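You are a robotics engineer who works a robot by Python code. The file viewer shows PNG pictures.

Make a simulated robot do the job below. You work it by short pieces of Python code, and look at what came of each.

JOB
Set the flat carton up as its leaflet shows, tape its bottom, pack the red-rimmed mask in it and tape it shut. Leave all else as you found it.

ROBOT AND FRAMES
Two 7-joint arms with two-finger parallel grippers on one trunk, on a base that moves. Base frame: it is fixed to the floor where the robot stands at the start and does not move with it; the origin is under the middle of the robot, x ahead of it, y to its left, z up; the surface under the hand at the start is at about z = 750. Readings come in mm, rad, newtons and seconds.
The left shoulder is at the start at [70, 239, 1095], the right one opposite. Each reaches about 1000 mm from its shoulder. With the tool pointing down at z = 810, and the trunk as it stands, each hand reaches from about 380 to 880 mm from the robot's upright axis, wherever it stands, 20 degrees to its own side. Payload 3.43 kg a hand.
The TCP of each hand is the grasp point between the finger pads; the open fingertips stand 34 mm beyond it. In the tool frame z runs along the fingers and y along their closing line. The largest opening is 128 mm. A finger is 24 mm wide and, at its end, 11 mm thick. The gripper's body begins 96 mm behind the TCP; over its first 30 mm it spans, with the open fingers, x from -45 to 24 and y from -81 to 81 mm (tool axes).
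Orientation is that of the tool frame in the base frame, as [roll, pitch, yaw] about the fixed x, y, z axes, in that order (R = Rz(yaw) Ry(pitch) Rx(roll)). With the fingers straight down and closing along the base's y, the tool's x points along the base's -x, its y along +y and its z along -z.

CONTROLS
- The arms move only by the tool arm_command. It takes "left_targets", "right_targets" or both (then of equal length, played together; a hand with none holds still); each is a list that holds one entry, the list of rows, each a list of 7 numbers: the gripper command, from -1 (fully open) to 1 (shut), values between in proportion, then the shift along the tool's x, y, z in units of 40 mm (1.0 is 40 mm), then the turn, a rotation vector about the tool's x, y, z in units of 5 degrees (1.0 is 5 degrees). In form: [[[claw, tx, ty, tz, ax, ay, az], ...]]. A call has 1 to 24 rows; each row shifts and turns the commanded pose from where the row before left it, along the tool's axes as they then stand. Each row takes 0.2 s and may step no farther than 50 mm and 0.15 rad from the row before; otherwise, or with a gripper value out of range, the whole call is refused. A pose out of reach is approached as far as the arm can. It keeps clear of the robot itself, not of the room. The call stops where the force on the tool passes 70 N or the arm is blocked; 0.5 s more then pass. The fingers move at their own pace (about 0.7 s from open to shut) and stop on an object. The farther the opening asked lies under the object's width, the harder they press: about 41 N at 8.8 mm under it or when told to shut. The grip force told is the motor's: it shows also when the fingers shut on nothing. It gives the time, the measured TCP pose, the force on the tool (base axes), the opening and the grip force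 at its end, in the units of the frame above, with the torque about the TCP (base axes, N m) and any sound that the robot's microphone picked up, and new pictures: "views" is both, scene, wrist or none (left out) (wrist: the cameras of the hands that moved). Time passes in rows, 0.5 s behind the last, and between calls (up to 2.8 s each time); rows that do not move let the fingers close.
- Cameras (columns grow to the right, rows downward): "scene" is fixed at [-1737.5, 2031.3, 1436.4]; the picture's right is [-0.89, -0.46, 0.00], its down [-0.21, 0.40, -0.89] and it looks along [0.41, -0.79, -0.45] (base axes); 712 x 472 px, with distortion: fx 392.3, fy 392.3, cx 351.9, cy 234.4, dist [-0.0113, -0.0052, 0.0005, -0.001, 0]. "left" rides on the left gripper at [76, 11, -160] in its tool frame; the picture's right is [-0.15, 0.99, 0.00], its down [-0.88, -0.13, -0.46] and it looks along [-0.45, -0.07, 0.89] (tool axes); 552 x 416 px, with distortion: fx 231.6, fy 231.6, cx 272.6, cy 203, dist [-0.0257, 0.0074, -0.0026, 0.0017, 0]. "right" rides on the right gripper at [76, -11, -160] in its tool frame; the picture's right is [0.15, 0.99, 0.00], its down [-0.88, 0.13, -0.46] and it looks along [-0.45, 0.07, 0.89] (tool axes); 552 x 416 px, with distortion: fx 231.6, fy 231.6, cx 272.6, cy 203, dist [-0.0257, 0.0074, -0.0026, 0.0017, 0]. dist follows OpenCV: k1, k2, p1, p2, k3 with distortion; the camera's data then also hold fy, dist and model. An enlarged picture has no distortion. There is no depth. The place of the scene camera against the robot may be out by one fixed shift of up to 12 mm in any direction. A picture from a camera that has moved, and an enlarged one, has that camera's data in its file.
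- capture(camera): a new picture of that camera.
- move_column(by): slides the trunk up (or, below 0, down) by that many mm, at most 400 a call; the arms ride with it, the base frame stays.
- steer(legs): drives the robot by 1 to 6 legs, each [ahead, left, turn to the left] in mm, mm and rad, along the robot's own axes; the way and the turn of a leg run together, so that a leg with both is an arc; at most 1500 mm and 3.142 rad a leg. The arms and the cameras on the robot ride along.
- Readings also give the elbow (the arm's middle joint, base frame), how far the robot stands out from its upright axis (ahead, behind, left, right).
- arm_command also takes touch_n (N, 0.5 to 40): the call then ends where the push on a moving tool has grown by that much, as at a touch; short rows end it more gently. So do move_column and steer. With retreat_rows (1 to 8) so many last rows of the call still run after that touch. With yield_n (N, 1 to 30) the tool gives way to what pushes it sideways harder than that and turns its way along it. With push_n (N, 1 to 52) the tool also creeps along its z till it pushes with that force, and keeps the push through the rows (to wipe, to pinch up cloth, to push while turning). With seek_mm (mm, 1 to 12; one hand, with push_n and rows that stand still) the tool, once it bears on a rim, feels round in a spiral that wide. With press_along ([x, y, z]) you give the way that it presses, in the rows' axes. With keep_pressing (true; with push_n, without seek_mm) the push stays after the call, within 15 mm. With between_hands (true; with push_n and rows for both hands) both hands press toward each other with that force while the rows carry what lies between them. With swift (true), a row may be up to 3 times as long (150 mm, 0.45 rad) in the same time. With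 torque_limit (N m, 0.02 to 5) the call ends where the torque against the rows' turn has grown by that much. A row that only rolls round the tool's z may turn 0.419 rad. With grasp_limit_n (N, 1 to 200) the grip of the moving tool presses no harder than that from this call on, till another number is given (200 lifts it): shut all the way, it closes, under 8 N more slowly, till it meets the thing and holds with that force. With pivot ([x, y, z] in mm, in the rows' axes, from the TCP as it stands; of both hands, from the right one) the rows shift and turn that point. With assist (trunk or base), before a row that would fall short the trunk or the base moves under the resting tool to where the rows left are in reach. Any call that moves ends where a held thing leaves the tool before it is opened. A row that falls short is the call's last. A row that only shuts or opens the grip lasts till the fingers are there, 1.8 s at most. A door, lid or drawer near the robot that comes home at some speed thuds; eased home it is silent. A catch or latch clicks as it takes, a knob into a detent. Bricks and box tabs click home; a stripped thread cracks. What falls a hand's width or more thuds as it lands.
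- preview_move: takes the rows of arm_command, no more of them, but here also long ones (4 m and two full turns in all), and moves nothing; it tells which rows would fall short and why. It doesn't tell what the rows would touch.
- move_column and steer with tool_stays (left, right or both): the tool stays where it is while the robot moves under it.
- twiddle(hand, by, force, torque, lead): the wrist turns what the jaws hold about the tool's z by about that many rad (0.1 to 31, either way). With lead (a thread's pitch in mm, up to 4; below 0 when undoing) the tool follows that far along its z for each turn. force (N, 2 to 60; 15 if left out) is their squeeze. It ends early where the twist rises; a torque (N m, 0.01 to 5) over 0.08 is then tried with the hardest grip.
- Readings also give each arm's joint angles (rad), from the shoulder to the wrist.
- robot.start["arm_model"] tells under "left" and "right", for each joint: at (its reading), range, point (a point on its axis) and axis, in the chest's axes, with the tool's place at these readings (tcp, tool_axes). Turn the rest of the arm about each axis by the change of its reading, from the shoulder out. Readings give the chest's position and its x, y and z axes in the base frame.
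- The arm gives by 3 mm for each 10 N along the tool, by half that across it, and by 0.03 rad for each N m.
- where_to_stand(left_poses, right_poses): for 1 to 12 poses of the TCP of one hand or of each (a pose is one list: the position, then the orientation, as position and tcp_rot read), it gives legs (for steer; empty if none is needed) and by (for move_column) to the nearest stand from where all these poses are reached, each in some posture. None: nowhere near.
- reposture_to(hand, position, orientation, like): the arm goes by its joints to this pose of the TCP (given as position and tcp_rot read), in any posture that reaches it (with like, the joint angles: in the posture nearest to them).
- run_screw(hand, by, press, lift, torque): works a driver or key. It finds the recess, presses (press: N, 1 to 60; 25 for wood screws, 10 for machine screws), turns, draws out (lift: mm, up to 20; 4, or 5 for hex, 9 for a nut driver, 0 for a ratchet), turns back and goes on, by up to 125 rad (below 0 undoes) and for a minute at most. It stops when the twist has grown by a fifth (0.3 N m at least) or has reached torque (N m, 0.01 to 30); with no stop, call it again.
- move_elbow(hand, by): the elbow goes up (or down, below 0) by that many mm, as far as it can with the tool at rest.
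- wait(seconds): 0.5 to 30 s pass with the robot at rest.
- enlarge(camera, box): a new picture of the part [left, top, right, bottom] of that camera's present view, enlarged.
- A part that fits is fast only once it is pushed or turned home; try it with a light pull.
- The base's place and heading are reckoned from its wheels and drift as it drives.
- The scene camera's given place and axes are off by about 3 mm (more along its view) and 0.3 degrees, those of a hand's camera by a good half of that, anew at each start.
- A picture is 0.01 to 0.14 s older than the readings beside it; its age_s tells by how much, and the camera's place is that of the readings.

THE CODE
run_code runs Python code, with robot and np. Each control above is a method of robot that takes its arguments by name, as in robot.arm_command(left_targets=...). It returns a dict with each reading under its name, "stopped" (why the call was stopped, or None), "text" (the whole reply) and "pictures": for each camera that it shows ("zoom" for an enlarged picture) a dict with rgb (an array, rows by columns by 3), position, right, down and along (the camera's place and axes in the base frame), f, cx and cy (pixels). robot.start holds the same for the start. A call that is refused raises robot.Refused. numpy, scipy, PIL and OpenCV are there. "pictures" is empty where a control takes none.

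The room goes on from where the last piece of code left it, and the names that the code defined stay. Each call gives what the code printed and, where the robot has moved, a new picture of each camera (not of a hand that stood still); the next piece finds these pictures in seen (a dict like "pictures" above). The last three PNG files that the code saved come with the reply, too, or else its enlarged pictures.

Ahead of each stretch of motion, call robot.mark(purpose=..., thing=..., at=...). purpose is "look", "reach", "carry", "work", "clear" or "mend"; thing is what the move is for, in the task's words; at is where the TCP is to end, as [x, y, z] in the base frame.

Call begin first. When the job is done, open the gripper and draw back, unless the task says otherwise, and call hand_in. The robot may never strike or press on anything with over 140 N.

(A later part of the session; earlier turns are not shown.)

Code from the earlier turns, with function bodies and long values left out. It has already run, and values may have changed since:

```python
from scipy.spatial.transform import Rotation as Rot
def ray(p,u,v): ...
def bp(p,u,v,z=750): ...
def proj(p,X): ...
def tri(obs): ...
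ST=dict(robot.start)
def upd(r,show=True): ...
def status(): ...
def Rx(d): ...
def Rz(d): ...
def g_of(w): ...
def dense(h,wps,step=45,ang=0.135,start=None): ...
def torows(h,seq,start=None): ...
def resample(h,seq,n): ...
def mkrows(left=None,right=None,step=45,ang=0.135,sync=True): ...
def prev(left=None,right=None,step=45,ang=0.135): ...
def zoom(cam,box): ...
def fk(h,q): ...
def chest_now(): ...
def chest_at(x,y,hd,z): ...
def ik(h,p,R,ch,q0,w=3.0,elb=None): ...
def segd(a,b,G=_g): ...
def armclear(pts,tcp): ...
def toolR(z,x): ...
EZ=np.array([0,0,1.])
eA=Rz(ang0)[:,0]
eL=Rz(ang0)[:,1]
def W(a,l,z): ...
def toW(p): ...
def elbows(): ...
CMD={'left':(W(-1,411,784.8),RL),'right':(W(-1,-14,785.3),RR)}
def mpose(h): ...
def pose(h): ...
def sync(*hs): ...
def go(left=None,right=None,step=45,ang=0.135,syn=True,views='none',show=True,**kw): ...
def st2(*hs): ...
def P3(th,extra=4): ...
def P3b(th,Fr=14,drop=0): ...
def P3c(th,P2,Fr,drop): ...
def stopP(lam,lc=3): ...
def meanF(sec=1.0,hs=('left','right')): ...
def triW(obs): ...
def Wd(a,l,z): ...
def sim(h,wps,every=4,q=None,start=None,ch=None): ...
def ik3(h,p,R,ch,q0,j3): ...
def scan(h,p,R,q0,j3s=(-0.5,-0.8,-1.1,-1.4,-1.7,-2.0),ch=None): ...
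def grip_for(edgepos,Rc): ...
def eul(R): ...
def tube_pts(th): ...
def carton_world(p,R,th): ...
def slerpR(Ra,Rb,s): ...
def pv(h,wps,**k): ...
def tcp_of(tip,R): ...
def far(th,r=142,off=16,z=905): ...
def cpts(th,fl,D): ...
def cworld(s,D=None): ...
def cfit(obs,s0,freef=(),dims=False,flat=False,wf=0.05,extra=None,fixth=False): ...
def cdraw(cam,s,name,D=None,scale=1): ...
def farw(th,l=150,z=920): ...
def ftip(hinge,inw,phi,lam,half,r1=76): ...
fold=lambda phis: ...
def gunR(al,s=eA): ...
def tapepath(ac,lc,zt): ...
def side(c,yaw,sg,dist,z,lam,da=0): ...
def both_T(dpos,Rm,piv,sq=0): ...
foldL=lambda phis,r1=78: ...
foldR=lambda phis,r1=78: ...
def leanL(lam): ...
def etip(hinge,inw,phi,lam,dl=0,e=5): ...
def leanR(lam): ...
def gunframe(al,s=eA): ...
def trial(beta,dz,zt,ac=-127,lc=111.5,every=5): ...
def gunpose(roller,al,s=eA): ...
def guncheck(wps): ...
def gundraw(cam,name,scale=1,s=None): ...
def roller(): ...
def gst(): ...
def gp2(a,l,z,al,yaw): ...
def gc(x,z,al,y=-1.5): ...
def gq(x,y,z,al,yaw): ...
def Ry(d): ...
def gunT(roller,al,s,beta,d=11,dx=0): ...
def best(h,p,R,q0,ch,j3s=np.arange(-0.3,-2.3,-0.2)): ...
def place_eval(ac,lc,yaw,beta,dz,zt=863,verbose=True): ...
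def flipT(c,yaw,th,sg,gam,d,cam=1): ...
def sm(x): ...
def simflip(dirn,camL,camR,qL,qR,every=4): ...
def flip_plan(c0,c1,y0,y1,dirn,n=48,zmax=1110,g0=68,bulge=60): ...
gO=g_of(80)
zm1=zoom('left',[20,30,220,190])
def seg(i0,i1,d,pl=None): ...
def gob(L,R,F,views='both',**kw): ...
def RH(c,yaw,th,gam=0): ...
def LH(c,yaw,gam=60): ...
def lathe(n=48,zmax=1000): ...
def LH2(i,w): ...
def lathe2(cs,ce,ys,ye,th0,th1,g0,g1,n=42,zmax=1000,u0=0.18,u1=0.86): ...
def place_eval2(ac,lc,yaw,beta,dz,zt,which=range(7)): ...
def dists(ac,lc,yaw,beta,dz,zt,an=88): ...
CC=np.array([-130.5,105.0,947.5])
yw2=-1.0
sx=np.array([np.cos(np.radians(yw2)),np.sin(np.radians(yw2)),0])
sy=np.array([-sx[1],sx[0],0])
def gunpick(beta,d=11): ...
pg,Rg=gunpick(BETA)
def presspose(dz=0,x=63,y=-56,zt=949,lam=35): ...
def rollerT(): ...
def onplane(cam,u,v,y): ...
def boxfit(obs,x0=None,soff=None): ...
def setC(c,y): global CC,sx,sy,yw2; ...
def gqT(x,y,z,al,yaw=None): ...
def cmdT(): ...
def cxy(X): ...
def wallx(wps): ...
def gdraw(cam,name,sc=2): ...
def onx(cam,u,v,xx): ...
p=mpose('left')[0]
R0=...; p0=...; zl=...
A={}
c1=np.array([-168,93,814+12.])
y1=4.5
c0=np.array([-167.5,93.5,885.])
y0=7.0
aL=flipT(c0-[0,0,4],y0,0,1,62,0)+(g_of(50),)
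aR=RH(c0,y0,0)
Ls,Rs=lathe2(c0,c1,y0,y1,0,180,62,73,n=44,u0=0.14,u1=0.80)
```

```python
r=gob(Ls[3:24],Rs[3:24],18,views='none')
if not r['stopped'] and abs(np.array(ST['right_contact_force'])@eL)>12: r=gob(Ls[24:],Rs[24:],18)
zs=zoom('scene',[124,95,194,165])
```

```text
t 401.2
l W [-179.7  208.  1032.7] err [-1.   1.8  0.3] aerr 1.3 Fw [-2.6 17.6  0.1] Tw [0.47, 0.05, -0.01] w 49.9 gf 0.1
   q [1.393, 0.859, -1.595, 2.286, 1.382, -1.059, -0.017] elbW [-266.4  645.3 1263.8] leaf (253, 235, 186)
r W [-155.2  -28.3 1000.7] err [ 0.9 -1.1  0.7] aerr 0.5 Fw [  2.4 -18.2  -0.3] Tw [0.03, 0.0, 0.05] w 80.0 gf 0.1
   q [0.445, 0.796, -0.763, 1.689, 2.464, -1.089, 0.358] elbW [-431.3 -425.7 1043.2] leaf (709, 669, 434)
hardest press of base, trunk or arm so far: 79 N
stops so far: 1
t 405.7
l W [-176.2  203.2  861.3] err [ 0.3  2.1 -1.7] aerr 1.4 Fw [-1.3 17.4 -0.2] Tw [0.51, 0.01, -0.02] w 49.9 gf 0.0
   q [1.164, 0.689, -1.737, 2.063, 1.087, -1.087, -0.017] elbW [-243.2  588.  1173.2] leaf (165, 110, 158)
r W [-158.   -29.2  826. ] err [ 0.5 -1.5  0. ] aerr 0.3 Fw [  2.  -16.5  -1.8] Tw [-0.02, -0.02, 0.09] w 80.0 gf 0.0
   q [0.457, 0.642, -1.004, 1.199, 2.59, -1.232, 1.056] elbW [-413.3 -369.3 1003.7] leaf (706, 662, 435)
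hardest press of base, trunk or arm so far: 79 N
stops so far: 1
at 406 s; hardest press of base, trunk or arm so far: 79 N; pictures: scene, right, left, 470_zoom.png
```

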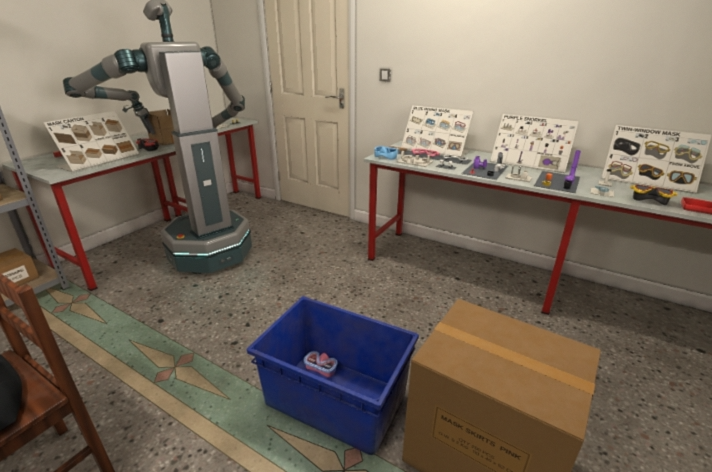

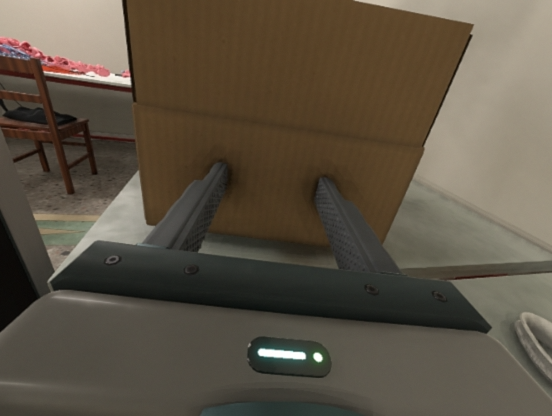

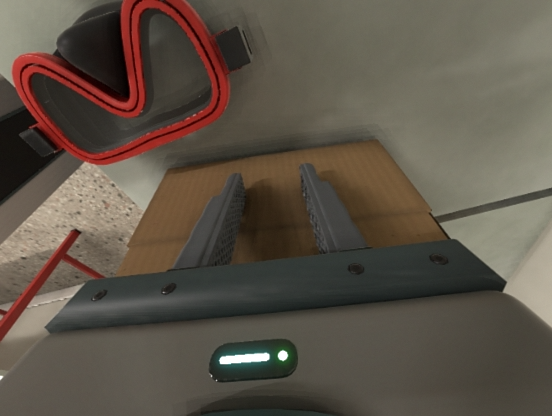

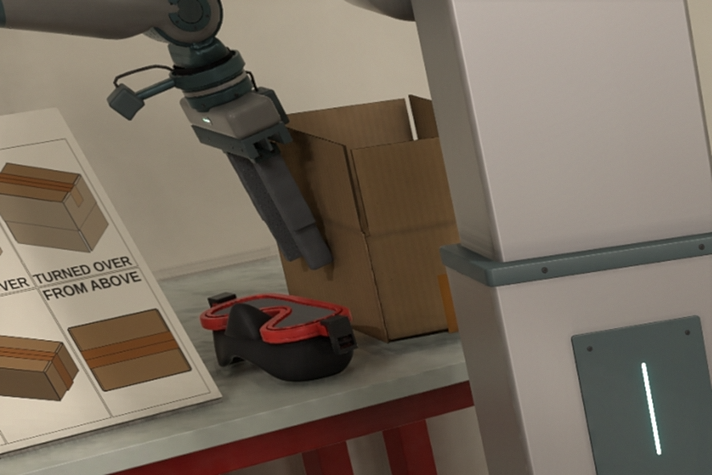

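```python
path=[c1-[0,0,dz] for dz in(4,8,10.5,12,12.5)]
Ls=[flipT(c-[0,0,4],y1,0,1,73,0)+(g_of(50),) for c in path];Rs=[RH(c,y1,180) for c in path]
r=gob(Ls,Rs,12)
zm2=zoom('left',[5,0,265,196]); zs1=zoom('scene',[132,130,164,156])
```

```text
t 407.0
l W [-176.3  202.7  849.8] err [ 0.2  1.6 -0.7] aerr 1.0 Fw [-0.9 11.8  0.5] Tw [0.35, 0.03, -0.06] w 50.0 gf 0.0
   q [1.143, 0.689, -1.74, 2.042, 1.073, -1.066, -0.031] elbW [-248.6  587.5 1169.6] leaf (158, 100, 153)
r W [-159.3  -29.7  814. ] err [-0.8 -2.   0.5] aerr 0.2 Fw [  1.7 -12.5  -1.1] Tw [0.03, 0.11, -0.03] w 80.0 gf 0.0
   q [0.452, 0.62, -1.002, 1.152, 2.587, -1.255, 1.033] elbW [-412.1 -362.4  999.2] leaf (704, 661, 436)
hardest press of base, trunk or arm so far: 79 N
stops so far: 1
at 407 s; hardest press of base, trunk or arm so far: 79 N; pictures: scene, right, left, 473_zoom.png, 474_zoom.png
```

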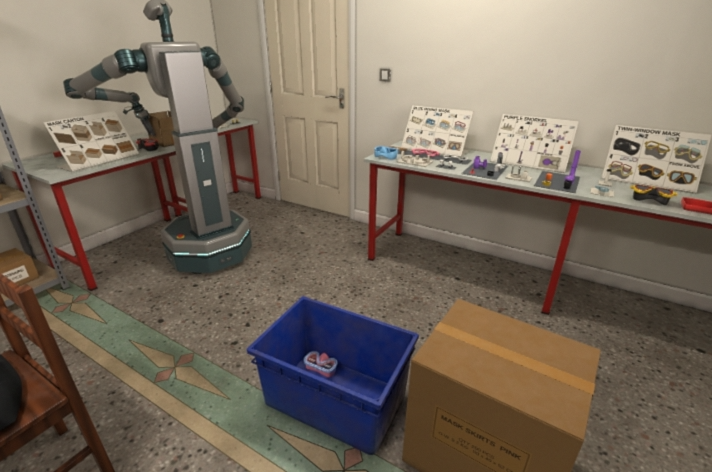

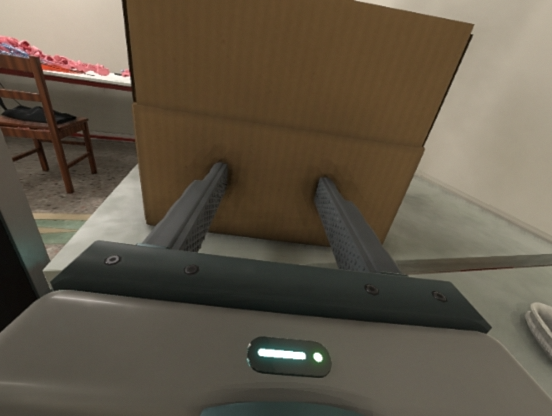

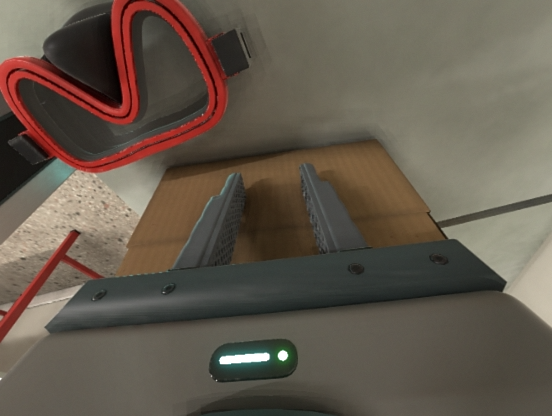

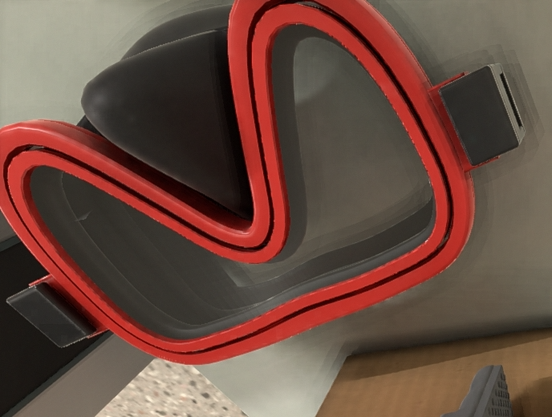

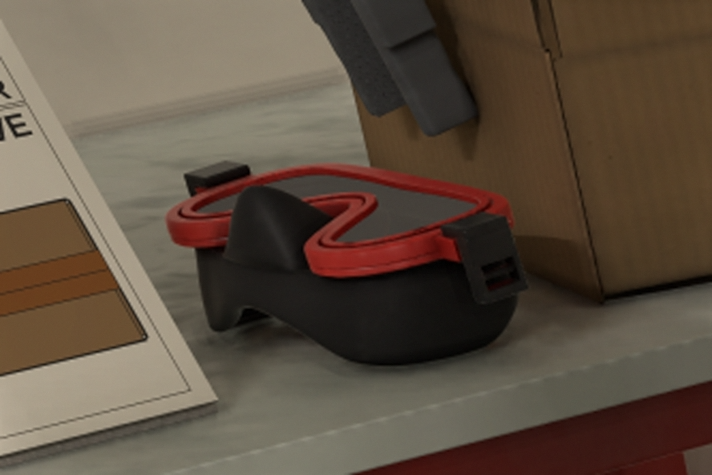

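```python
F={'notch':((262,262),(249,223)),'notch_in':((273,294),(258,264)),'fb1':((377,140),(440,88)),'fb2':((421,194),(471,165)),'fb3':((412,115),(490,65)),'fb4':((453,172),(519,147)),'fb5':((434,95),(500,63)),'fb6':((472,146),(526,132)),'nb1':((92,348),(6,298)),'nb2':((139,381),(57,348)),'nb3':((113,331),(33,285)),'nb4':((160,367),(90,334)),'nose':((118,192),(82,102))}
for k,(a,b) in F.items(): print(k,*triW([(zm1,*a),(zm2,*b)]))
print('nose scene',triW([(zm2,88,98),(zs1,262,186)]))
out2=[(0,135),(20,124),(48,119),(80,127),(130,158),(190,193),(232,5),(365,8),(410,45),(440,100),(462,160),(475,210),(466,245),(440,268),(400,288),(340,310),(280,340),(230,358),(185,364),(150,352),(115,328),(60,280),(20,235),(0,200)]
P=np.array([toW(bp(zm2,u,v,806)) for u,v in out2]);print(P[:,:2].round().tolist())
```

```text
notch [-273.3  271.   822. ] [0.4, 0.4]
notch_in [-270.3  262.2  832.8] [0.7, 0.7]
fb1 [-204.1  302.3  821.4] [0.6, 0.6]
fb2 [-198.9  282.5  822.6] [0.1, 0.1]
fb3 [-189.8  306.1  818. ] [0.6, 0.6]
fb4 [-184.1  286.5  821.4] [0.5, 0.5]
fb5 [-188.9  303.7  792. ] [0.4, 0.4]
fb6 [-182.8  284.6  794.2] [0.2, 0.2]
nb1 [-365.3  253.9  826.5] [1.2, 1.2]
nb2 [-356.2  236.9  832.3] [0.7, 0.7]
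nb3 [-366.8  252.3  812.8] [0.3, 0.3]
nb4 [-332.9  245.5  839.5] [0.9, 0.9]
nose [-306.9  305.   816. ] [0.9, 0.9]
nose scene (array([-301.2,  305. ,  819.4]), [0.8, 0.8])
[[-345.0, 297.0], [-336.0, 299.0], [-327.0, 300.0], [-319.0, 297.0], [-310.0, 288.0], [-297.0, 277.0], [-258.0, 322.0], [-223.0, 319.0], [-213.0, 311.0], [-207.0, 297.0], [-204.0, 280.0], [-203.0, 264.0], [-209.0, 252.0], [-220.0, 244.0], [-238.0, 237.0], [-264.0, 230.0], [-294.0, 218.0], [-320.0, 211.0], [-340.0, 210.0], [-351.0, 217.0], [-357.0, 229.0], [-363.0, 251.0], [-364.0, 268.0], [-361.0, 279.0]]
at 407 s; hardest press of base, trunk or arm so far: 79 N; pictures: none, as the robot has not moved
```

```python
setC((-168.5,91.5),4.5)
def CW(x,y,z): q=CC+sx*x+sy*y; return W(q[0],q[1],z)
def Rtilt(ax,d): return Rot.from_rotvec(np.radians(d)*ax).as_matrix()
cx_,cy_=Rz(yw2)@eA,Rz(yw2)@eL
MY=15.5;mc=np.array([-288.5,269.0])
Rm=toolR(-EZ,Rz(MY)@eA)
pm=W(mc[0],mc[1],791+34)
relL=flipT(c1-[0,0,16],y1,0,1,73,-12);relR=flipT(c1-[0,0,12],y1,180,-1,0,-16)
wl=[(W(-190,225,905),slerpR(relL[1],Rm,0.15),g_of(80)),(W(-255,268,925),slerpR(relL[1],Rm,0.7),g_of(112)),(pm+[0,0,62],Rm,g_of(112),3)]
q=sim('left',[relL]+wl+[(pm,Rm)],every=3)
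def Rr_(th,tilt): return Rtilt(cx_,-tilt)@flipT(c1,y1,th,-1,0,0)[1]
wr=[(relR[0]+Wd(0,-12,55),Rr_(160,10),0.0),(CW(-20,-155,930),Rr_(105,35),0.5),(CW(-50,-165,975),Rr_(50,55),1.0),(CW(-70,-160,1000),Rr_(0,68),1.0)]
print(Rr_(0,68).round(2),(Rz(yw2)@leanR(22)).round(2))
q=sim('right',[relR]+wr,every=4)
```

```text
0 [-177.4  213.   851. ] [1.14, 0.72, -1.74, 2.04, 1.09, -1.03, -0.07] 0.0 0.0 elbW [-257.3  597.3 1173.2] wr [-182.8  281.8 1076.7] (159, 95, 140)
3 [-200.8  232.2  908.3] [1.28, 0.76, -1.77, 2.17, 1.2, -1.14, -0.34] 0.0 0.0 elbW [-249.6  610.2 1219.5] wr [-195.9  286.4 1138. ] (207, 147, 143)
6 [-233.3  253.7  918.3] [1.34, 0.77, -1.85, 2.27, 1.2, -1.2, -0.63] 0.0 0.0 elbW [-247.4  614.1 1238.6] wr [-223.4  288.1 1151.6] (226, 159, 131)
9 [-263.4  268.3  915.5] [1.37, 0.75, -1.93, 2.35, 1.13, -1.26, -0.86] 0.0 0.0 elbW [-240.9  607.9 1245.1] wr [-255.9  283.5 1150.9] (233, 163, 118)
12 [-288.5  269.   887. ] [1.35, 0.68, -2.04, 2.38, 0.99, -1.3, -1.02] 0.0 0.0 elbW [-227.4  584.3 1228.8] wr [-288.5  269.  1123. ] (219, 148, 111)
14 [-288.5  269.   825. ] [1.24, 0.66, -2.08, 2.27, 0.88, -1.24, -1.05] 0.0 0.0 elbW [-234.9  576.9 1190.1] wr [-288.5  269.  1061. ] (179, 101, 110)
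[[-0.3 -1.   0.1]
 [-0.9  0.3  0.4]
 [-0.4  0.  -0.9]] [[-0.3 -1.   0.1]
 [-0.9  0.3  0.4]
 [-0.4  0.  -0.9]]
0 [-157.3  -43.6  814. ] [0.47, 0.62, -1.0, 1.1, 2.59, -1.3, 1.02] 0.0 0.0 elbW [-407.7 -363.  1001.1] wr [-138.9 -278.9  814. ] (704, 678, 449)
4 [-159.6  -56.7  876.6] [0.5, 0.8, -0.97, 1.48, 2.37, -1.09, 0.88] 0.0 0.0 elbW [-420.1 -425.3 1049. ] wr [-136.3 -285.5  929.5] (709, 687, 459)
8 [-169.1  -61.2  907.1] [0.57, 0.89, -0.98, 1.7, 2.11, -1.03, 0.72] 0.0 0.0 elbW [-417.2 -452.2 1083.3] wr [-140.8 -272.  1009.4] (709, 677, 461)
12 [-179.9  -66.1  935.6] [0.64, 0.96, -0.99, 1.91, 1.85, -1.0, 0.58] 0.0 0.0 elbW [-416.  -472.  1113.6] wr [-160.9 -252.8 1078.7] (709, 660, 463)
16 [-194.5  -72.3  958.1] [0.72, 0.98, -1.01, 2.05, 1.67, -1.11, 0.35] 0.0 0.0 elbW [-403.2 -477.5 1134.4] wr [-172.5 -230.2 1132.1] (709, 644, 468)
20 [-208.3  -76.4  978.6] [0.81, 0.99, -1.04, 2.18, 1.52, -1.22, 0.09] 0.0 0.0 elbW [-391.2 -479.7 1151.3] wr [-195.2 -205.2 1175.9] (709, 628, 471)
24 [-219.9  -74.5  992.9] [0.9, 0.95, -1.09, 2.26, 1.45, -1.35, -0.25] 0.0 0.0 elbW [-367.5 -470.3 1161.1] wr [-207.  -176.  1205.5] (709, 608, 469)
26 [-225.7  -73.5 1000. ] [0.94, 0.94, -1.12, 2.31, 1.4, -1.4, -0.41] 0.0 0.0 elbW [-357.  -465.9 1166.5] wr [-218.7 -161.7 1218.8] (709, 598, 468)
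at 407 s; hardest press of base, trunk or arm so far: 79 N; pictures: none, as the robot has not moved
```

```python
robot.mark(purpose="clear",thing="carton",at=[float(x) for x in relR[0]])
r=go(left=[relL+(g_of(50),2)],right=[relR+(gO,2)],show=False);sync('left','right')
robot.mark(purpose="reach",thing="red-rimmed mask",at=[float(x) for x in pm])
r=go(left=wl,right=wr,syn=False,views='both')
zm3=zoom('left',[130,40,420,258])
```

```text
hardest press of base, trunk or arm so far: 79 N
stops so far: 1
t 415.4
l W [-289.2  271.2  886.7] err [-0.7  2.2 -0.3] aerr 0.3 Fw [-0.2  0.5  0.6] Tw [-0.0, 0.01, -0.01] w 111.3 gf 0.1
   q [1.339, 0.682, -2.035, 2.403, 0.974, -1.321, -1.005] elbW [-225.3  586.2 1221.5] leaf (218, 151, 109)
r W [-226.   -72.  1001.3] err [-0.3  1.5  1.3] aerr 0.3 Fw [ 0.2 -0.7 -0.5] Tw [-0.01, -0.01, -0.02] w 0.2 gf 28.8
   q [0.885, 0.927, -1.047, 2.327, 1.395, -1.44, -0.403] elbW [-361.1 -463.  1156.2] leaf (709, 600, 467)
hardest press of base, trunk or arm so far: 79 N
stops so far: 1
hardest press of base, trunk or arm so far: 79 N
stops so far: 1
at 415 s; hardest press of base, trunk or arm so far: 79 N; pictures: scene, right, left, 479_zoom.png
```

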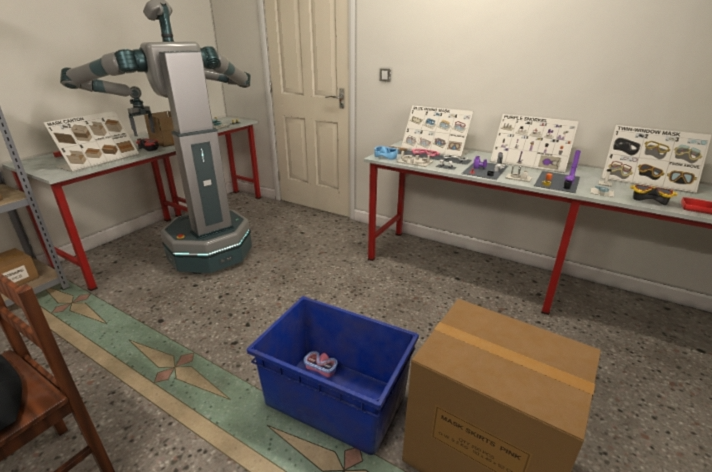

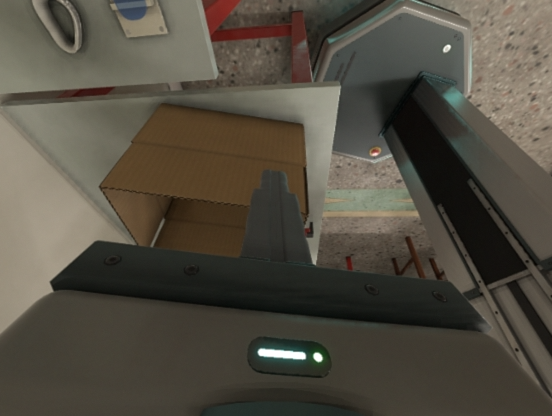

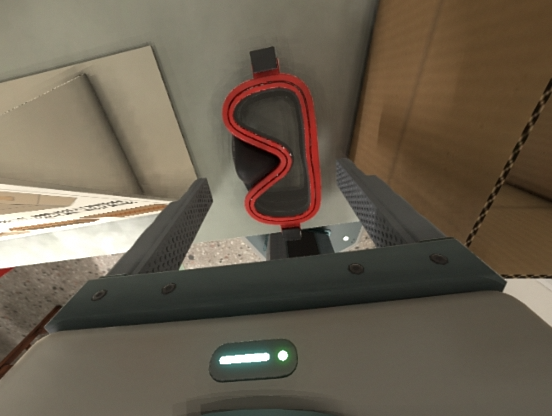

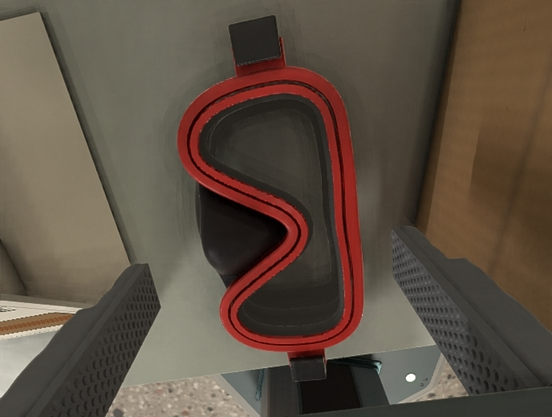

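```python
p,R=mpose('left')
print('notch',triW([(zm3,286,235),(zm2,249,223)]),triW([(zm3,286,235),(zm1,262,262)]))
print('buckle',triW([(zm3,229,25),(zm2,490,65)]),triW([(zm3,275,16),(zm2,519,147)]))
def tl(u,v,z,cam=None): X=bp(cam or zm3,u,v,z);return (R.T@(X-p))[:2].round(1)
for n,uv,z in[('brow far',(348,120),806),('brow mid',(357,215),806),('brow near',(363,310),806),('lobe far',(177,140),806),('lobe near',(220,310),806),('end far',(260,69),806),('end near',(305,351),806),('notch',(286,235),806),('nose',(202,245),820),('nose base',(197,195),795),('skirt',(198,215),790),('buckle far',(252,19),818),('buckle near',(310,381),800)]: print(n,tl(*uv,z))
Lm=seen['left']
for uv in[(466,248),(547,90)]: print('flap top',toW(bp(Lm,*uv,950)),tl(*uv,950,Lm))
```

```text
notch (array([-286.9,  263.9,  799.9]), [0.2, 0.2]) (array([-284.8,  264.7,  807.5]), [0.2, 0.2])
buckle (array([-189.8,  304.6,  811.6]), [0.5, 0.5]) (array([-184.1,  284.2,  814.5]), [0.4, 0.4])
brow far [56.7 46.7]
brow mid [ 7.4 48.3]
brow near [-52.7  48.5]
lobe far [ 60.2 -41.4]
lobe near [-39.7 -39.2]
end far [85.6  6.1]
end near [-77.1   9.6]
notch [1.8 7.6]
nose [  7.3 -38. ]
nose base [ 29.1 -39.7]
skirt [ 16.6 -42.7]
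buckle far [104.6   5.9]
buckle near [-105.8   10.2]
flap top [-275.5  170.9  950. ] [-13.6 100.2]
flap top [-201.3  178.   950. ] [ 59.8 113.4]
at 415 s; hardest press of base, trunk or arm so far: 79 N; pictures: none, as the robot has not moved
```

```python
sync('left','right');p,R=mpose('left')
Rm=toolR(-EZ,Rz(MY+1.0)@eA);pm=p+R@np.array([3.5,2.5,0]);pm[2]=825
robot.mark(purpose="reach",thing="red-rimmed mask",at=[float(x) for x in pm])
r=go(left=[(pm+[0,0,25],Rm,None,2),(pm,Rm,None,3),(pm,Rm,None,1)],show=False)
if not r['bad']:
    r=go(left=[(None,None,1.0,3)],grasp_limit_n=25,views='wrist')
```

```text
hardest press of base, trunk or arm so far: 79 N
stops so far: 1
t 418.7
l W [-285.4  267.   825.5] err [-0.2 -2.8  0.5] aerr 0.2 Fw [ 0.3 -0.2  2.4] Tw [-0.01, -0.03, -0.01] w 87.2 gf 22.0
   q [1.23, 0.658, -2.07, 2.272, 0.876, -1.257, -1.033] elbW [-232.8  578.3 1187.9] leaf (178, 102, 113)
hardest press of base, trunk or arm so far: 79 N
stops so far: 1
at 419 s; hardest press of base, trunk or arm so far: 79 N; pictures: scene, left
```

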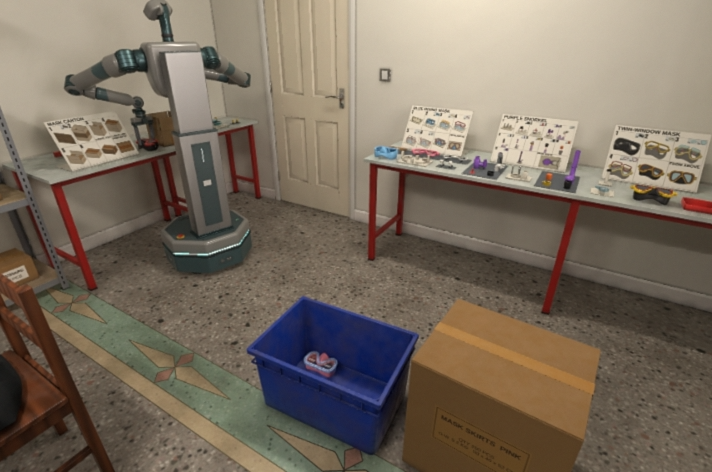

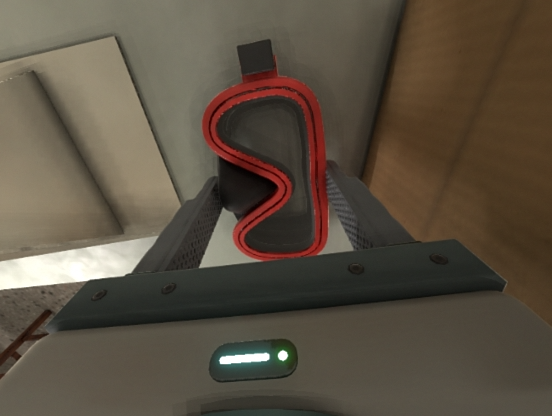

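```python
CMD['left']=(mpose('left')[0],CMD['left'][1])
def Rdn(yaw): return toolR(-EZ,Rz(yaw)@eA)
wl=[(W(-283,266,845),Rm,None,2),(W(-250,256,945),Rdn(12)),(W(-210,238,1035),Rdn(8)),(W(-188,185,1058),Rdn(6)),(CW(0,25,1058),Rdn(yw2)),(CW(0,0,1040),Rdn(yw2)),(CW(0,0,990),Rdn(yw2),None,2),(CW(0,0,872),Rdn(yw2),None,4)]
q=sim('left',wl,every=3)
robot.mark(purpose="carry",thing="red-rimmed mask (into the carton)",at=[float(x) for x in CW(0,0,833)])
r=go(left=wl[:6],views='wrist')
```

```text
0 [-284.2  266.5  835.2] [1.25, 0.66, -2.06, 2.28, 0.9, -1.26, -1.04] 0.0 0.0 elbW [-233.7  577.2 1195. ] wr [-284.2  266.5 1071.3] (184, 107, 113)
3 [-261.   259.3  911.7] [1.41, 0.67, -1.99, 2.35, 1.1, -1.3, -1.11] 0.0 0.0 elbW [-218.2  578.2 1251.8] wr [-261.   259.3 1147.7] (242, 169, 127)
6 [-223.3  244.  1005. ] [1.6, 0.65, -1.88, 2.33, 1.38, -1.34, -1.26] 0.0 0.0 elbW [-207.1  571.7 1323.1] wr [-223.4  244.  1241. ] (306, 256, 155)
9 [-188.  185. 1058.] [1.68, 0.51, -1.79, 2.19, 1.56, -1.38, -1.34] 0.0 0.0 elbW [-179.8  516.8 1359.1] wr [-188.  185. 1294.] (334, 317, 224)
12 [-168.5   91.5 1040. ] [1.64, 0.28, -1.78, 1.99, 1.55, -1.37, -1.34] 0.0 0.0 elbW [-149.5  422.1 1344.6] wr [-168.5   91.5 1276. ] (323, 325, 316)
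15 [-168.5   91.5  960.5] [1.52, 0.26, -1.87, 1.94, 1.41, -1.3, -1.33] 0.0 0.0 elbW [-148.7  415.3 1292.3] wr [-168.5   91.5 1196.5] (280, 271, 314)
18 [-168.5   91.5  872. ] [1.39, 0.23, -1.95, 1.84, 1.27, -1.22, -1.35] 0.0 0.0 elbW [-155.3  405.1 1233.9] wr [-168.5   91.5 1108. ] (228, 212, 314)
t 422.0
l W [-169.9   93.7 1039. ] err [-1.4  2.2 -1. ] aerr 0.2 Fw [-0.8 -0.4 -0.6] Tw [-0.01, -0.01, -0.01] w 87.2 gf 22.2
   q [1.655, 0.278, -1.798, 2.009, 1.553, -1.349, -1.314] elbW [-149.4  421.3 1350.7] leaf (328, 331, 314)
hardest press of base, trunk or arm so far: 79 N
stops so far: 1
at 422 s; hardest press of base, trunk or arm so far: 79 N; pictures: scene, left
```

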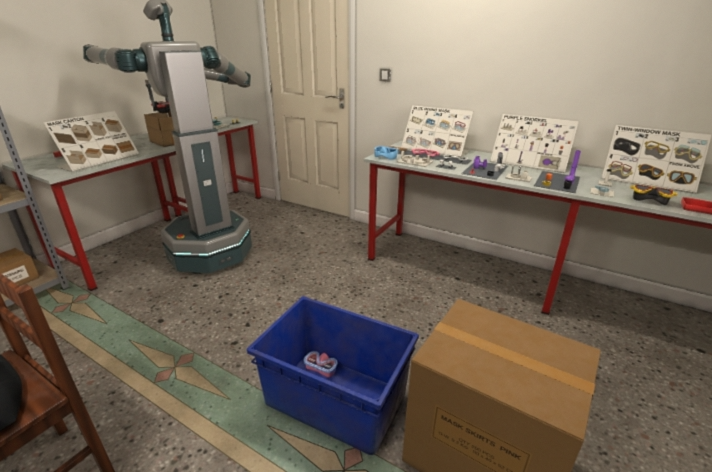

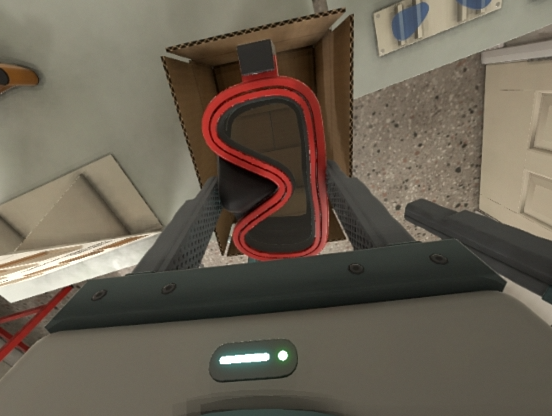

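```python
zc=zoom('left',[130,0,400,270])
```

```text
at 422 s; hardest press of base, trunk or arm so far: 79 N; pictures: 486_zoom.png
```

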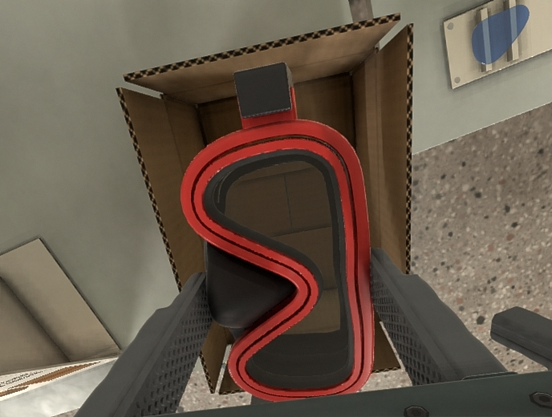

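```python
p,R=mpose('left')
for n,uv,z in[('LF',(118.5,89),950),('Lmid',(182,295),950),('LN',(211,393),950),('RF',(410,24),950),('Rmid',(409,150),950),('Rmid2',(408,270),950),('farL',(124,77),946),('farR',(399,17),946),('seam',(286,170),754),('seam2',(289,232),754)]: print(n,tl(*uv,z,zc))
```

```text
LF [113.2 -85.6]
Lmid [-22.5 -86.2]
LN [-119.2  -87.6]
RF [118.9  86.1]
Rmid [54.5 86. ]
Rmid2 [-27.5  85.9]
farL [119.2 -81.7]
farR [123.7  81.1]
seam [37.4  2.5]
seam2 [-35.3  -4.6]
at 422 s; hardest press of base, trunk or arm so far: 79 N; pictures: none, as the robot has not moved
```

```python
CMD['left']=(p.copy(),CMD['left'][1]);pc=p+R@np.array([1,0,0])
r=go(left=[(np.array([pc[0],pc[1],990]),None,None,2),(np.array([pc[0],pc[1],885]),None,None,4),(np.array([pc[0],pc[1],866]),None,None,2)],views='wrist')
pn=mpose('left')[0];print((R.T@(pn-pc))[:2])
CMD['left']=(pn,CMD['left'][1])
if not r['bad']:
    r=go(left=[(np.array([pc[0],pc[1],860]),None,None,1),(np.array([pc[0],pc[1],826]),None,None,8)],touch_n=3.0,views='wrist')
```

```text
t 424.0
l W [-166.4   94.   867.1] err [2.4 0.1 1.1] aerr 0.2 Fw [-0.4  0.3 -1.1] Tw [0.0, 0.04, 0.03] w 87.2 gf 22.3
   q [1.386, 0.232, -1.969, 1.84, 1.257, -1.204, -1.335] elbW [-155.   408.  1235.8] leaf (229, 212, 313)
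hardest press of base, trunk or arm so far: 79 N
stops so far: 1
[ 2.3 -0.2]
t 426.6
l W [-169.9   92.1  832. ] err [0. 0. 0.] aerr 0.0 Fw [-0.5  0.1  0. ] Tw [0.05, -0.0, -0.01] w 87.2 gf 22.3
   q [1.347, 0.213, -2.007, 1.794, 1.22, -1.164, -1.335] elbW [-158.4  400.4 1214.8] leaf (211, 195, 313)
hardest press of base, trunk or arm so far: 79 N
stops so far: 1
stopped in row 9 (left hand): the force on the tool changed by as much as was asked; the commanded pose now lies on the row's line, as far along as the tool got
at 427 s; hardest press of base, trunk or arm so far: 79 N; pictures: scene, left
```

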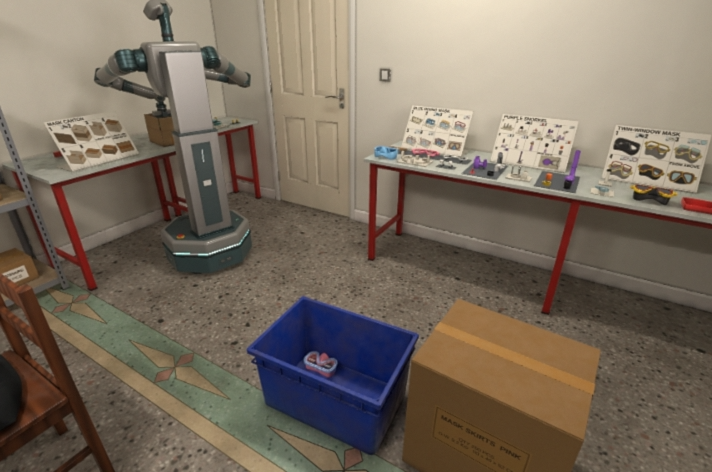

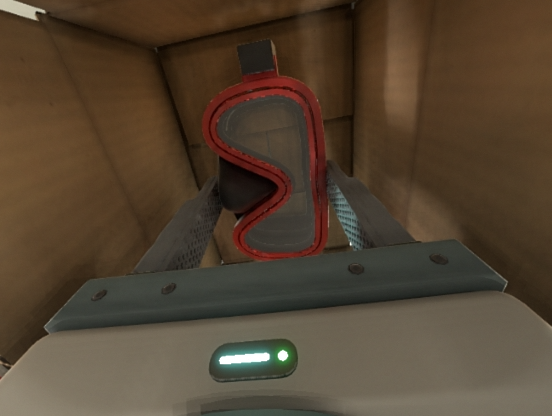

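```python
setC((-168.9,93.8),4.7);cx_,cy_=Rz(yw2)@eA,Rz(yw2)@eL
p0,R0=mpose('left')
robot.mark(purpose="clear",thing="red-rimmed mask",at=[float(p0[0]),float(p0[1]),1005.])
r=go(left=[(None,None,g_of(104),2)],grasp_limit_n=200,show=False);sync('left','right');p0,R0=mpose('left')
RfL=Rz(yw2)@leanL(15);RnR=Rz(yw2)@leanR(8)
hF=CW(120.5,30,861);hN=CW(-120.5,-38,861)
sF=lambda f,r1=76:(tcp_of(ftip(hF,-cx_,f,0,11,r1),RfL),RfL)
sN=lambda f,r1=76:(tcp_of(ftip(hN,cx_,f,0,11,r1),RnR),RnR)
wl=[(p0+[0,0,40],R0,None,2),(p0+[0,0,170],R0),(tcp_of(CW(70,15,975),slerpR(R0,RfL,0.5)),slerpR(R0,RfL,0.5),1.0),(tcp_of(CW(146,30,968),RfL),RfL,1.0),sF(-8)+(1.0,2)]
n=len(dense('left',wl));pr,Rr=CMD['right']
wr=[(pr,Rr,None,n-9),(tcp_of(CW(-140,-110,968),slerpR(Rr,RnR,0.6)),slerpR(Rr,RnR,0.6),None,4),(tcp_of(CW(-148,-50,950),RnR),RnR,None,3),sN(-8)+(None,2)]
q=sim('left',wl+[sF(45),sF(100)],every=4);q=sim('right',wr+[sN(45),sN(90)],every=4)
```

```text
hardest press of base, trunk or arm so far: 79 N
stops so far: 1
0 [-169.7   91.9  852.2] [1.37, 0.22, -1.99, 1.81, 1.25, -1.18, -1.34] 0.0 0.0 elbW [-156.   399.6 1227.4] wr [-170.    91.7 1088.2] (222, 205, 314)
4 [-169.7   91.9 1002.2] [1.6, 0.27, -1.85, 1.98, 1.49, -1.31, -1.32] 0.0 0.0 elbW [-147.7  417.2 1327.3] wr [-170.    91.7 1238.2] (310, 305, 314)
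8 [-122.5  110.  1006.5] [1.57, 0.36, -1.8, 1.87, 1.55, -1.27, -1.01] 0.0 0.0 elbW [-156.7  456.8 1317.5] wr [-112.9  130.2 1241.5] (302, 294, 309)
12 [ -74.8  127.5 1006.1] [1.54, 0.44, -1.76, 1.77, 1.58, -1.2, -0.67] 0.0 0.0 elbW [-166.2  486.1 1306.5] wr [ -67.   170.1 1238.1] (293, 284, 310)
16 [ -26.6  144.4 1000.8] [1.51, 0.48, -1.74, 1.68, 1.57, -1.13, -0.29] 0.0 0.0 elbW [-173.9  504.8 1295.2] wr [ -31.5  205.3 1228.8] (283, 276, 316)
20 [-93.2 139.  949. ] [1.44, 0.51, -1.8, 1.86, 1.39, -1.06, -0.09] 0.0 0.0 elbW [-181.9  515.5 1264.9] wr [ -98.1  199.8 1177. ] (256, 227, 271)
22 [-116.3  137.1  886.4] [1.34, 0.49, -1.84, 1.85, 1.26, -1.0, -0.03] 0.0 0.0 elbW [-187.8  510.5 1225. ] wr [-121.2  197.9 1114.4] (219, 176, 247)
0 [-225.   -73.8 1000.7] [0.89, 0.92, -1.05, 2.31, 1.39, -1.44, -0.41] 0.0 0.0 elbW [-358.7 -462.9 1154.3] wr [-218.1 -162.2 1219.4] (711, 599, 469)
4 [-225.   -73.8 1000.7] [0.89, 0.92, -1.05, 2.31, 1.39, -1.44, -0.41] 0.0 0.0 elbW [-358.7 -462.9 1154.3] wr [-218.1 -162.2 1219.4] (711, 599, 469)
8 [-225.   -73.8 1000.7] [0.89, 0.92, -1.05, 2.31, 1.39, -1.44, -0.41] 0.0 0.0 elbW [-358.7 -462.9 1154.3] wr [-218.1 -162.2 1219.4] (711, 599, 469)
12 [-280.3  -44.9 1001. ] [0.91, 0.81, -1.13, 2.48, 1.28, -1.6, -0.14] 0.0 0.0 elbW [-328.5 -430.2 1137.4] wr [-275.2 -108.8 1228.1] (711, 554, 438)
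13 [-298.8  -35.3 1001. ] [0.96, 0.76, -1.2, 2.51, 1.27, -1.63, -0.05] 4.0 0.6 elbW [-310.5 -415.5 1140.2] wr [-288.2  -90.  1229.2] (711, 538, 429)
14 [-303.2  -14.5  995.3] [0.99, 0.68, -1.27, 2.51, 1.23, -1.67, 0.04] 2.6 0.4 elbW [-287.3 -387.4 1135.2] wr [-295.3  -61.5 1225.5] (708, 512, 408)
16 [-311.9   27.1  983.7] [0.99, 0.51, -1.35, 2.49, 1.17, -1.78, 0.17] 0.0 0.0 elbW [-254.7 -323.5 1115.3] wr [-309.1   -5.7 1217.4] (688, 460, 365)
20 [-244.3   44.7  949.8] [0.99, 0.5, -1.36, 2.26, 1.13, -1.68, -0.03] 0.0 0.0 elbW [-253.  -318.8 1113.8] wr [-241.5   11.9 1183.5] (685, 424, 344)
22 [-220.7   46.7  896.7] [0.94, 0.5, -1.4, 2.12, 1.04, -1.59, -0.14] 0.0 0.0 elbW [-265.7 -319.1 1095.3] wr [-217.9   13.9 1130.4] (685, 404, 343)
at 427 s; hardest press of base, trunk or arm so far: 79 N; pictures: scene, left
```

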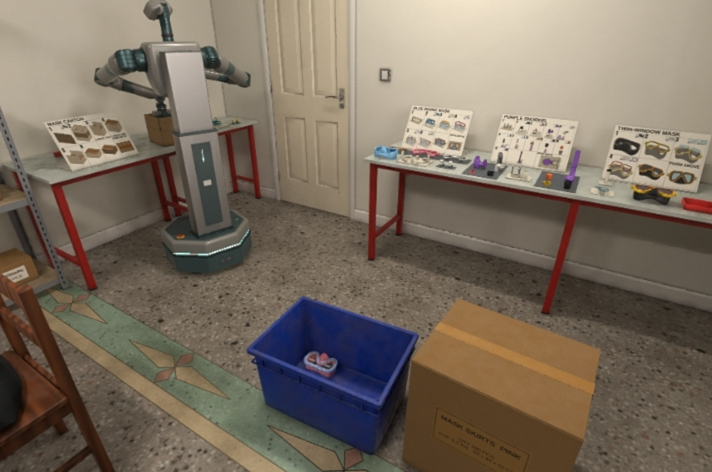

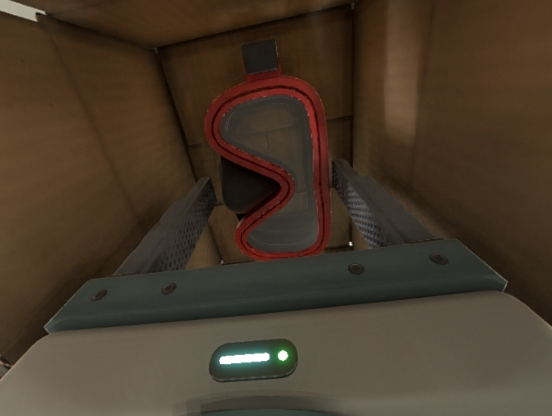

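```python
r=upd(robot.move_column(by=50),False);sync('left','right');st2();p0,R0=mpose('left')
wl=[(np.array([p0[0],p0[1],1002.]),R0),(tcp_of(CW(70,15,975),slerpR(R0,RfL,0.5)),slerpR(R0,RfL,0.5),1.0),(tcp_of(CW(146,30,968),RfL),RfL,1.0),sF(-8)+(1.0,2)]
n=len(dense('left',wl));pr,Rr=CMD['right']
wr=[(tcp_of(CW(-85,-150,965),Rr),Rr,None,n-9),(tcp_of(CW(-138,-122,942),slerpR(Rr,RnR,0.6)),slerpR(Rr,RnR,0.6),None,4),(tcp_of(CW(-150,-60,937),RnR),RnR,None,3),sN(-8)+(None,2)]
q=sim('right',wr,every=3)
if pv('right',[w[:3] for w in wr]):
    robot.mark(purpose="reach",thing="short flaps of the carton",at=[float(x) for x in sN(-8)[0]])
    r=go(left=wl,right=wr,views='both')
```

```text
t 428.9
l W [-168.4   90.7  882.6] err [0. 0. 0.] aerr 0.0 Fw [-0.1 -0.   0.6] Tw [-0.02, -0.02, 0.01] w 104.3 gf 0.0
   q [1.344, 0.215, -2.002, 1.792, 1.22, -1.169, -1.339] elbW [-160.1  399.  1260.6] leaf (255, 234, 315)
r W [-225.9  -74.3 1049.9] err [0. 0. 0.] aerr 0.0 Fw [ 0.5 -0.3 -0.3] Tw [0.01, 0.01, 0.01] w 0.2 gf 29.1
   q [0.881, 0.929, -1.044, 2.328, 1.393, -1.442, -0.403] elbW [-361.6 -462.8 1205.9] leaf (731, 620, 475)
0 [-227.7  -74.5 1043.2] [0.87, 0.92, -1.05, 2.32, 1.38, -1.44, -0.4] 0.0 0.0 elbW [-360.7 -464.6 1198.5] wr [-221.2 -163.1 1261.8] (731, 615, 474)
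3 [-233.1  -74.9 1023.2] [0.83, 0.93, -1.07, 2.32, 1.33, -1.41, -0.42] 0.0 0.0 elbW [-369.3 -465.7 1190. ] wr [-226.7 -163.5 1241.8] (731, 608, 472)
6 [-238.6  -75.3 1003.2] [0.79, 0.93, -1.09, 2.31, 1.29, -1.38, -0.43] 0.0 0.0 elbW [-377.8 -466.5 1181.9] wr [-232.1 -164.  1221.8] (731, 601, 470)
9 [-268.1  -61.3  985.8] [0.77, 0.88, -1.15, 2.38, 1.16, -1.46, -0.31] 0.0 0.0 elbW [-370.6 -450.5 1163.1] wr [-262.6 -133.6 1210.3] (731, 570, 452)
12 [-301.6  -25.7  973.6] [0.77, 0.72, -1.24, 2.45, 1.03, -1.65, -0.12] 0.0 0.0 elbW [-340.4 -400.5 1128.6] wr [-297.7  -73.7 1204.6] (729, 515, 415)
15 [-311.    28.2  970.2] [0.79, 0.52, -1.31, 2.41, 0.98, -1.79, 0.02] 0.0 0.0 elbW [-302.5 -326.7 1101.1] wr [-308.2   -4.6 1203.8] (702, 454, 362)
16 [-309.    39.4  969.7] [0.79, 0.49, -1.32, 2.4, 0.97, -1.8, 0.03] 0.0 0.0 elbW [-297.4 -314.6 1098.1] wr [-306.1    6.6 1203.3] (695, 443, 351)
every row is in reach
t 432.9
l W [-30.2 146.1 967.9] err [-1.7  1.8 -0.9] aerr 0.1 Fw [-0.   0.6  0. ] Tw [0.0, 0.02, 0.02] w 0.0 gf 30.5
   q [1.375, 0.466, -1.751, 1.63, 1.449, -1.065, -0.29] elbW [-180.3  503.  1287.1] leaf (283, 260, 305)
r W [-309.5   41.3  970.8] err [-0.5  1.9  1.1] aerr 0.3 Fw [-0.1  1.1  0.2] Tw [-0.0, 0.01, 0.01] w 0.2 gf 29.1
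   q [0.841, 0.504, -1.381, 2.407, 0.974, -1.754, 0.068] elbW [-293.3 -316.  1115.3] leaf (698, 445, 349)
hardest press of base, trunk or arm so far: 79 N
stops so far: 1
at 433 s; hardest press of base, trunk or arm so far: 79 N; pictures: scene, right, left
```

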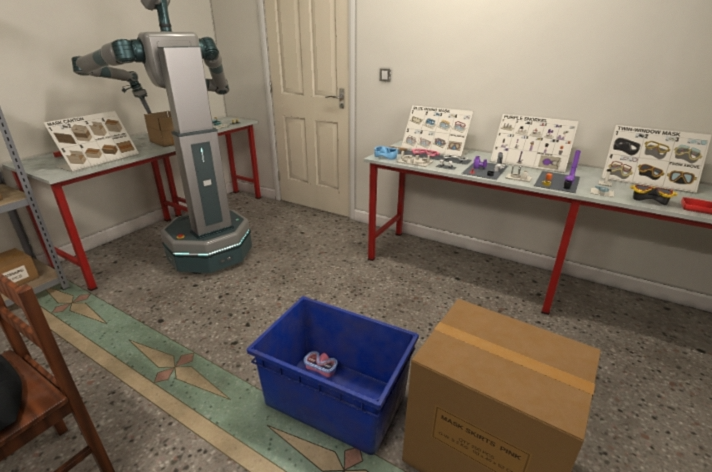

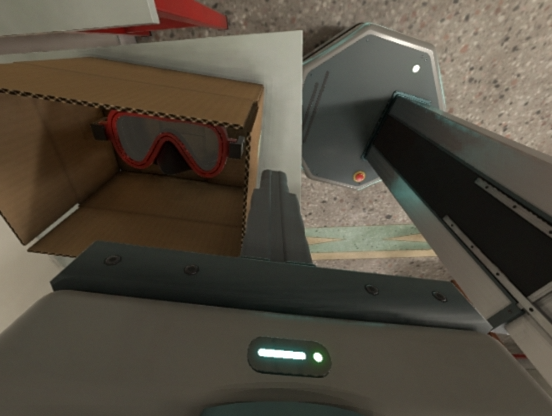

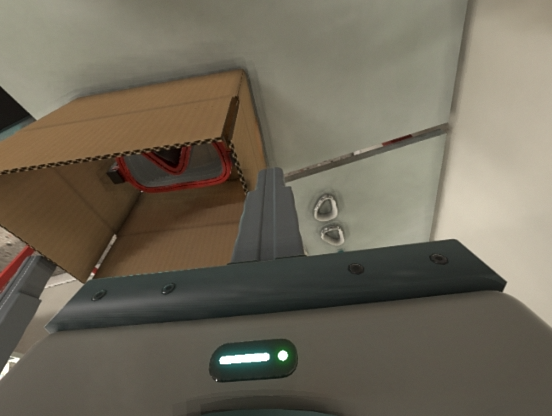

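```python
for h in('left','right'): CMD[h]=(mpose(h)[0],CMD[h][1])
ph=[-3,4,12,22,32,42,52,62,72,81,88,93]
fl=[sF(f) for f in ph[:-2]]+[sF(91),sF(101)];fr=[sN(f) for f in ph]
robot.mark(purpose="work",thing="short flaps of the carton",at=[float(x) for x in fr[-1][0]])
r=go(left=fl,right=fr,views='both')
zs=zoom('scene',[134,100,184,150])
for h in('left','right'): p,R=mpose(h);print(h,cxy(p+34*R[:,2]))
```

```text
t 435.8
l W [-116.9  136.8  887.7] err [-0.8 -0.2  2.2] aerr 0.3 Fw [-0.5 -2.   3.7] Tw [-0.06, -0.04, -0.01] w 0.0 gf 29.6
   q [1.236, 0.478, -1.826, 1.791, 1.185, -0.986, -0.058] elbW [-192.9  504.6 1234.5] leaf (227, 181, 247)
r W [-219.6   46.2  894.3] err [ 1.1 -0.4  0.5] aerr 0.3 Fw [-1.1  1.4  2.6] Tw [0.05, 0.05, 0.0] w 0.2 gf 29.5
   q [0.827, 0.504, -1.386, 2.056, 0.935, -1.543, -0.22] elbW [-291.9 -317.1 1112.8] leaf (697, 406, 344)
hardest press of base, trunk or arm so far: 79 N
stops so far: 1
left [ 55.3  29.6 854.9]
right [-54.4 -38.4 860.7]
at 436 s; hardest press of base, trunk or arm so far: 79 N; pictures: scene, right, left, 497_zoom.png
```

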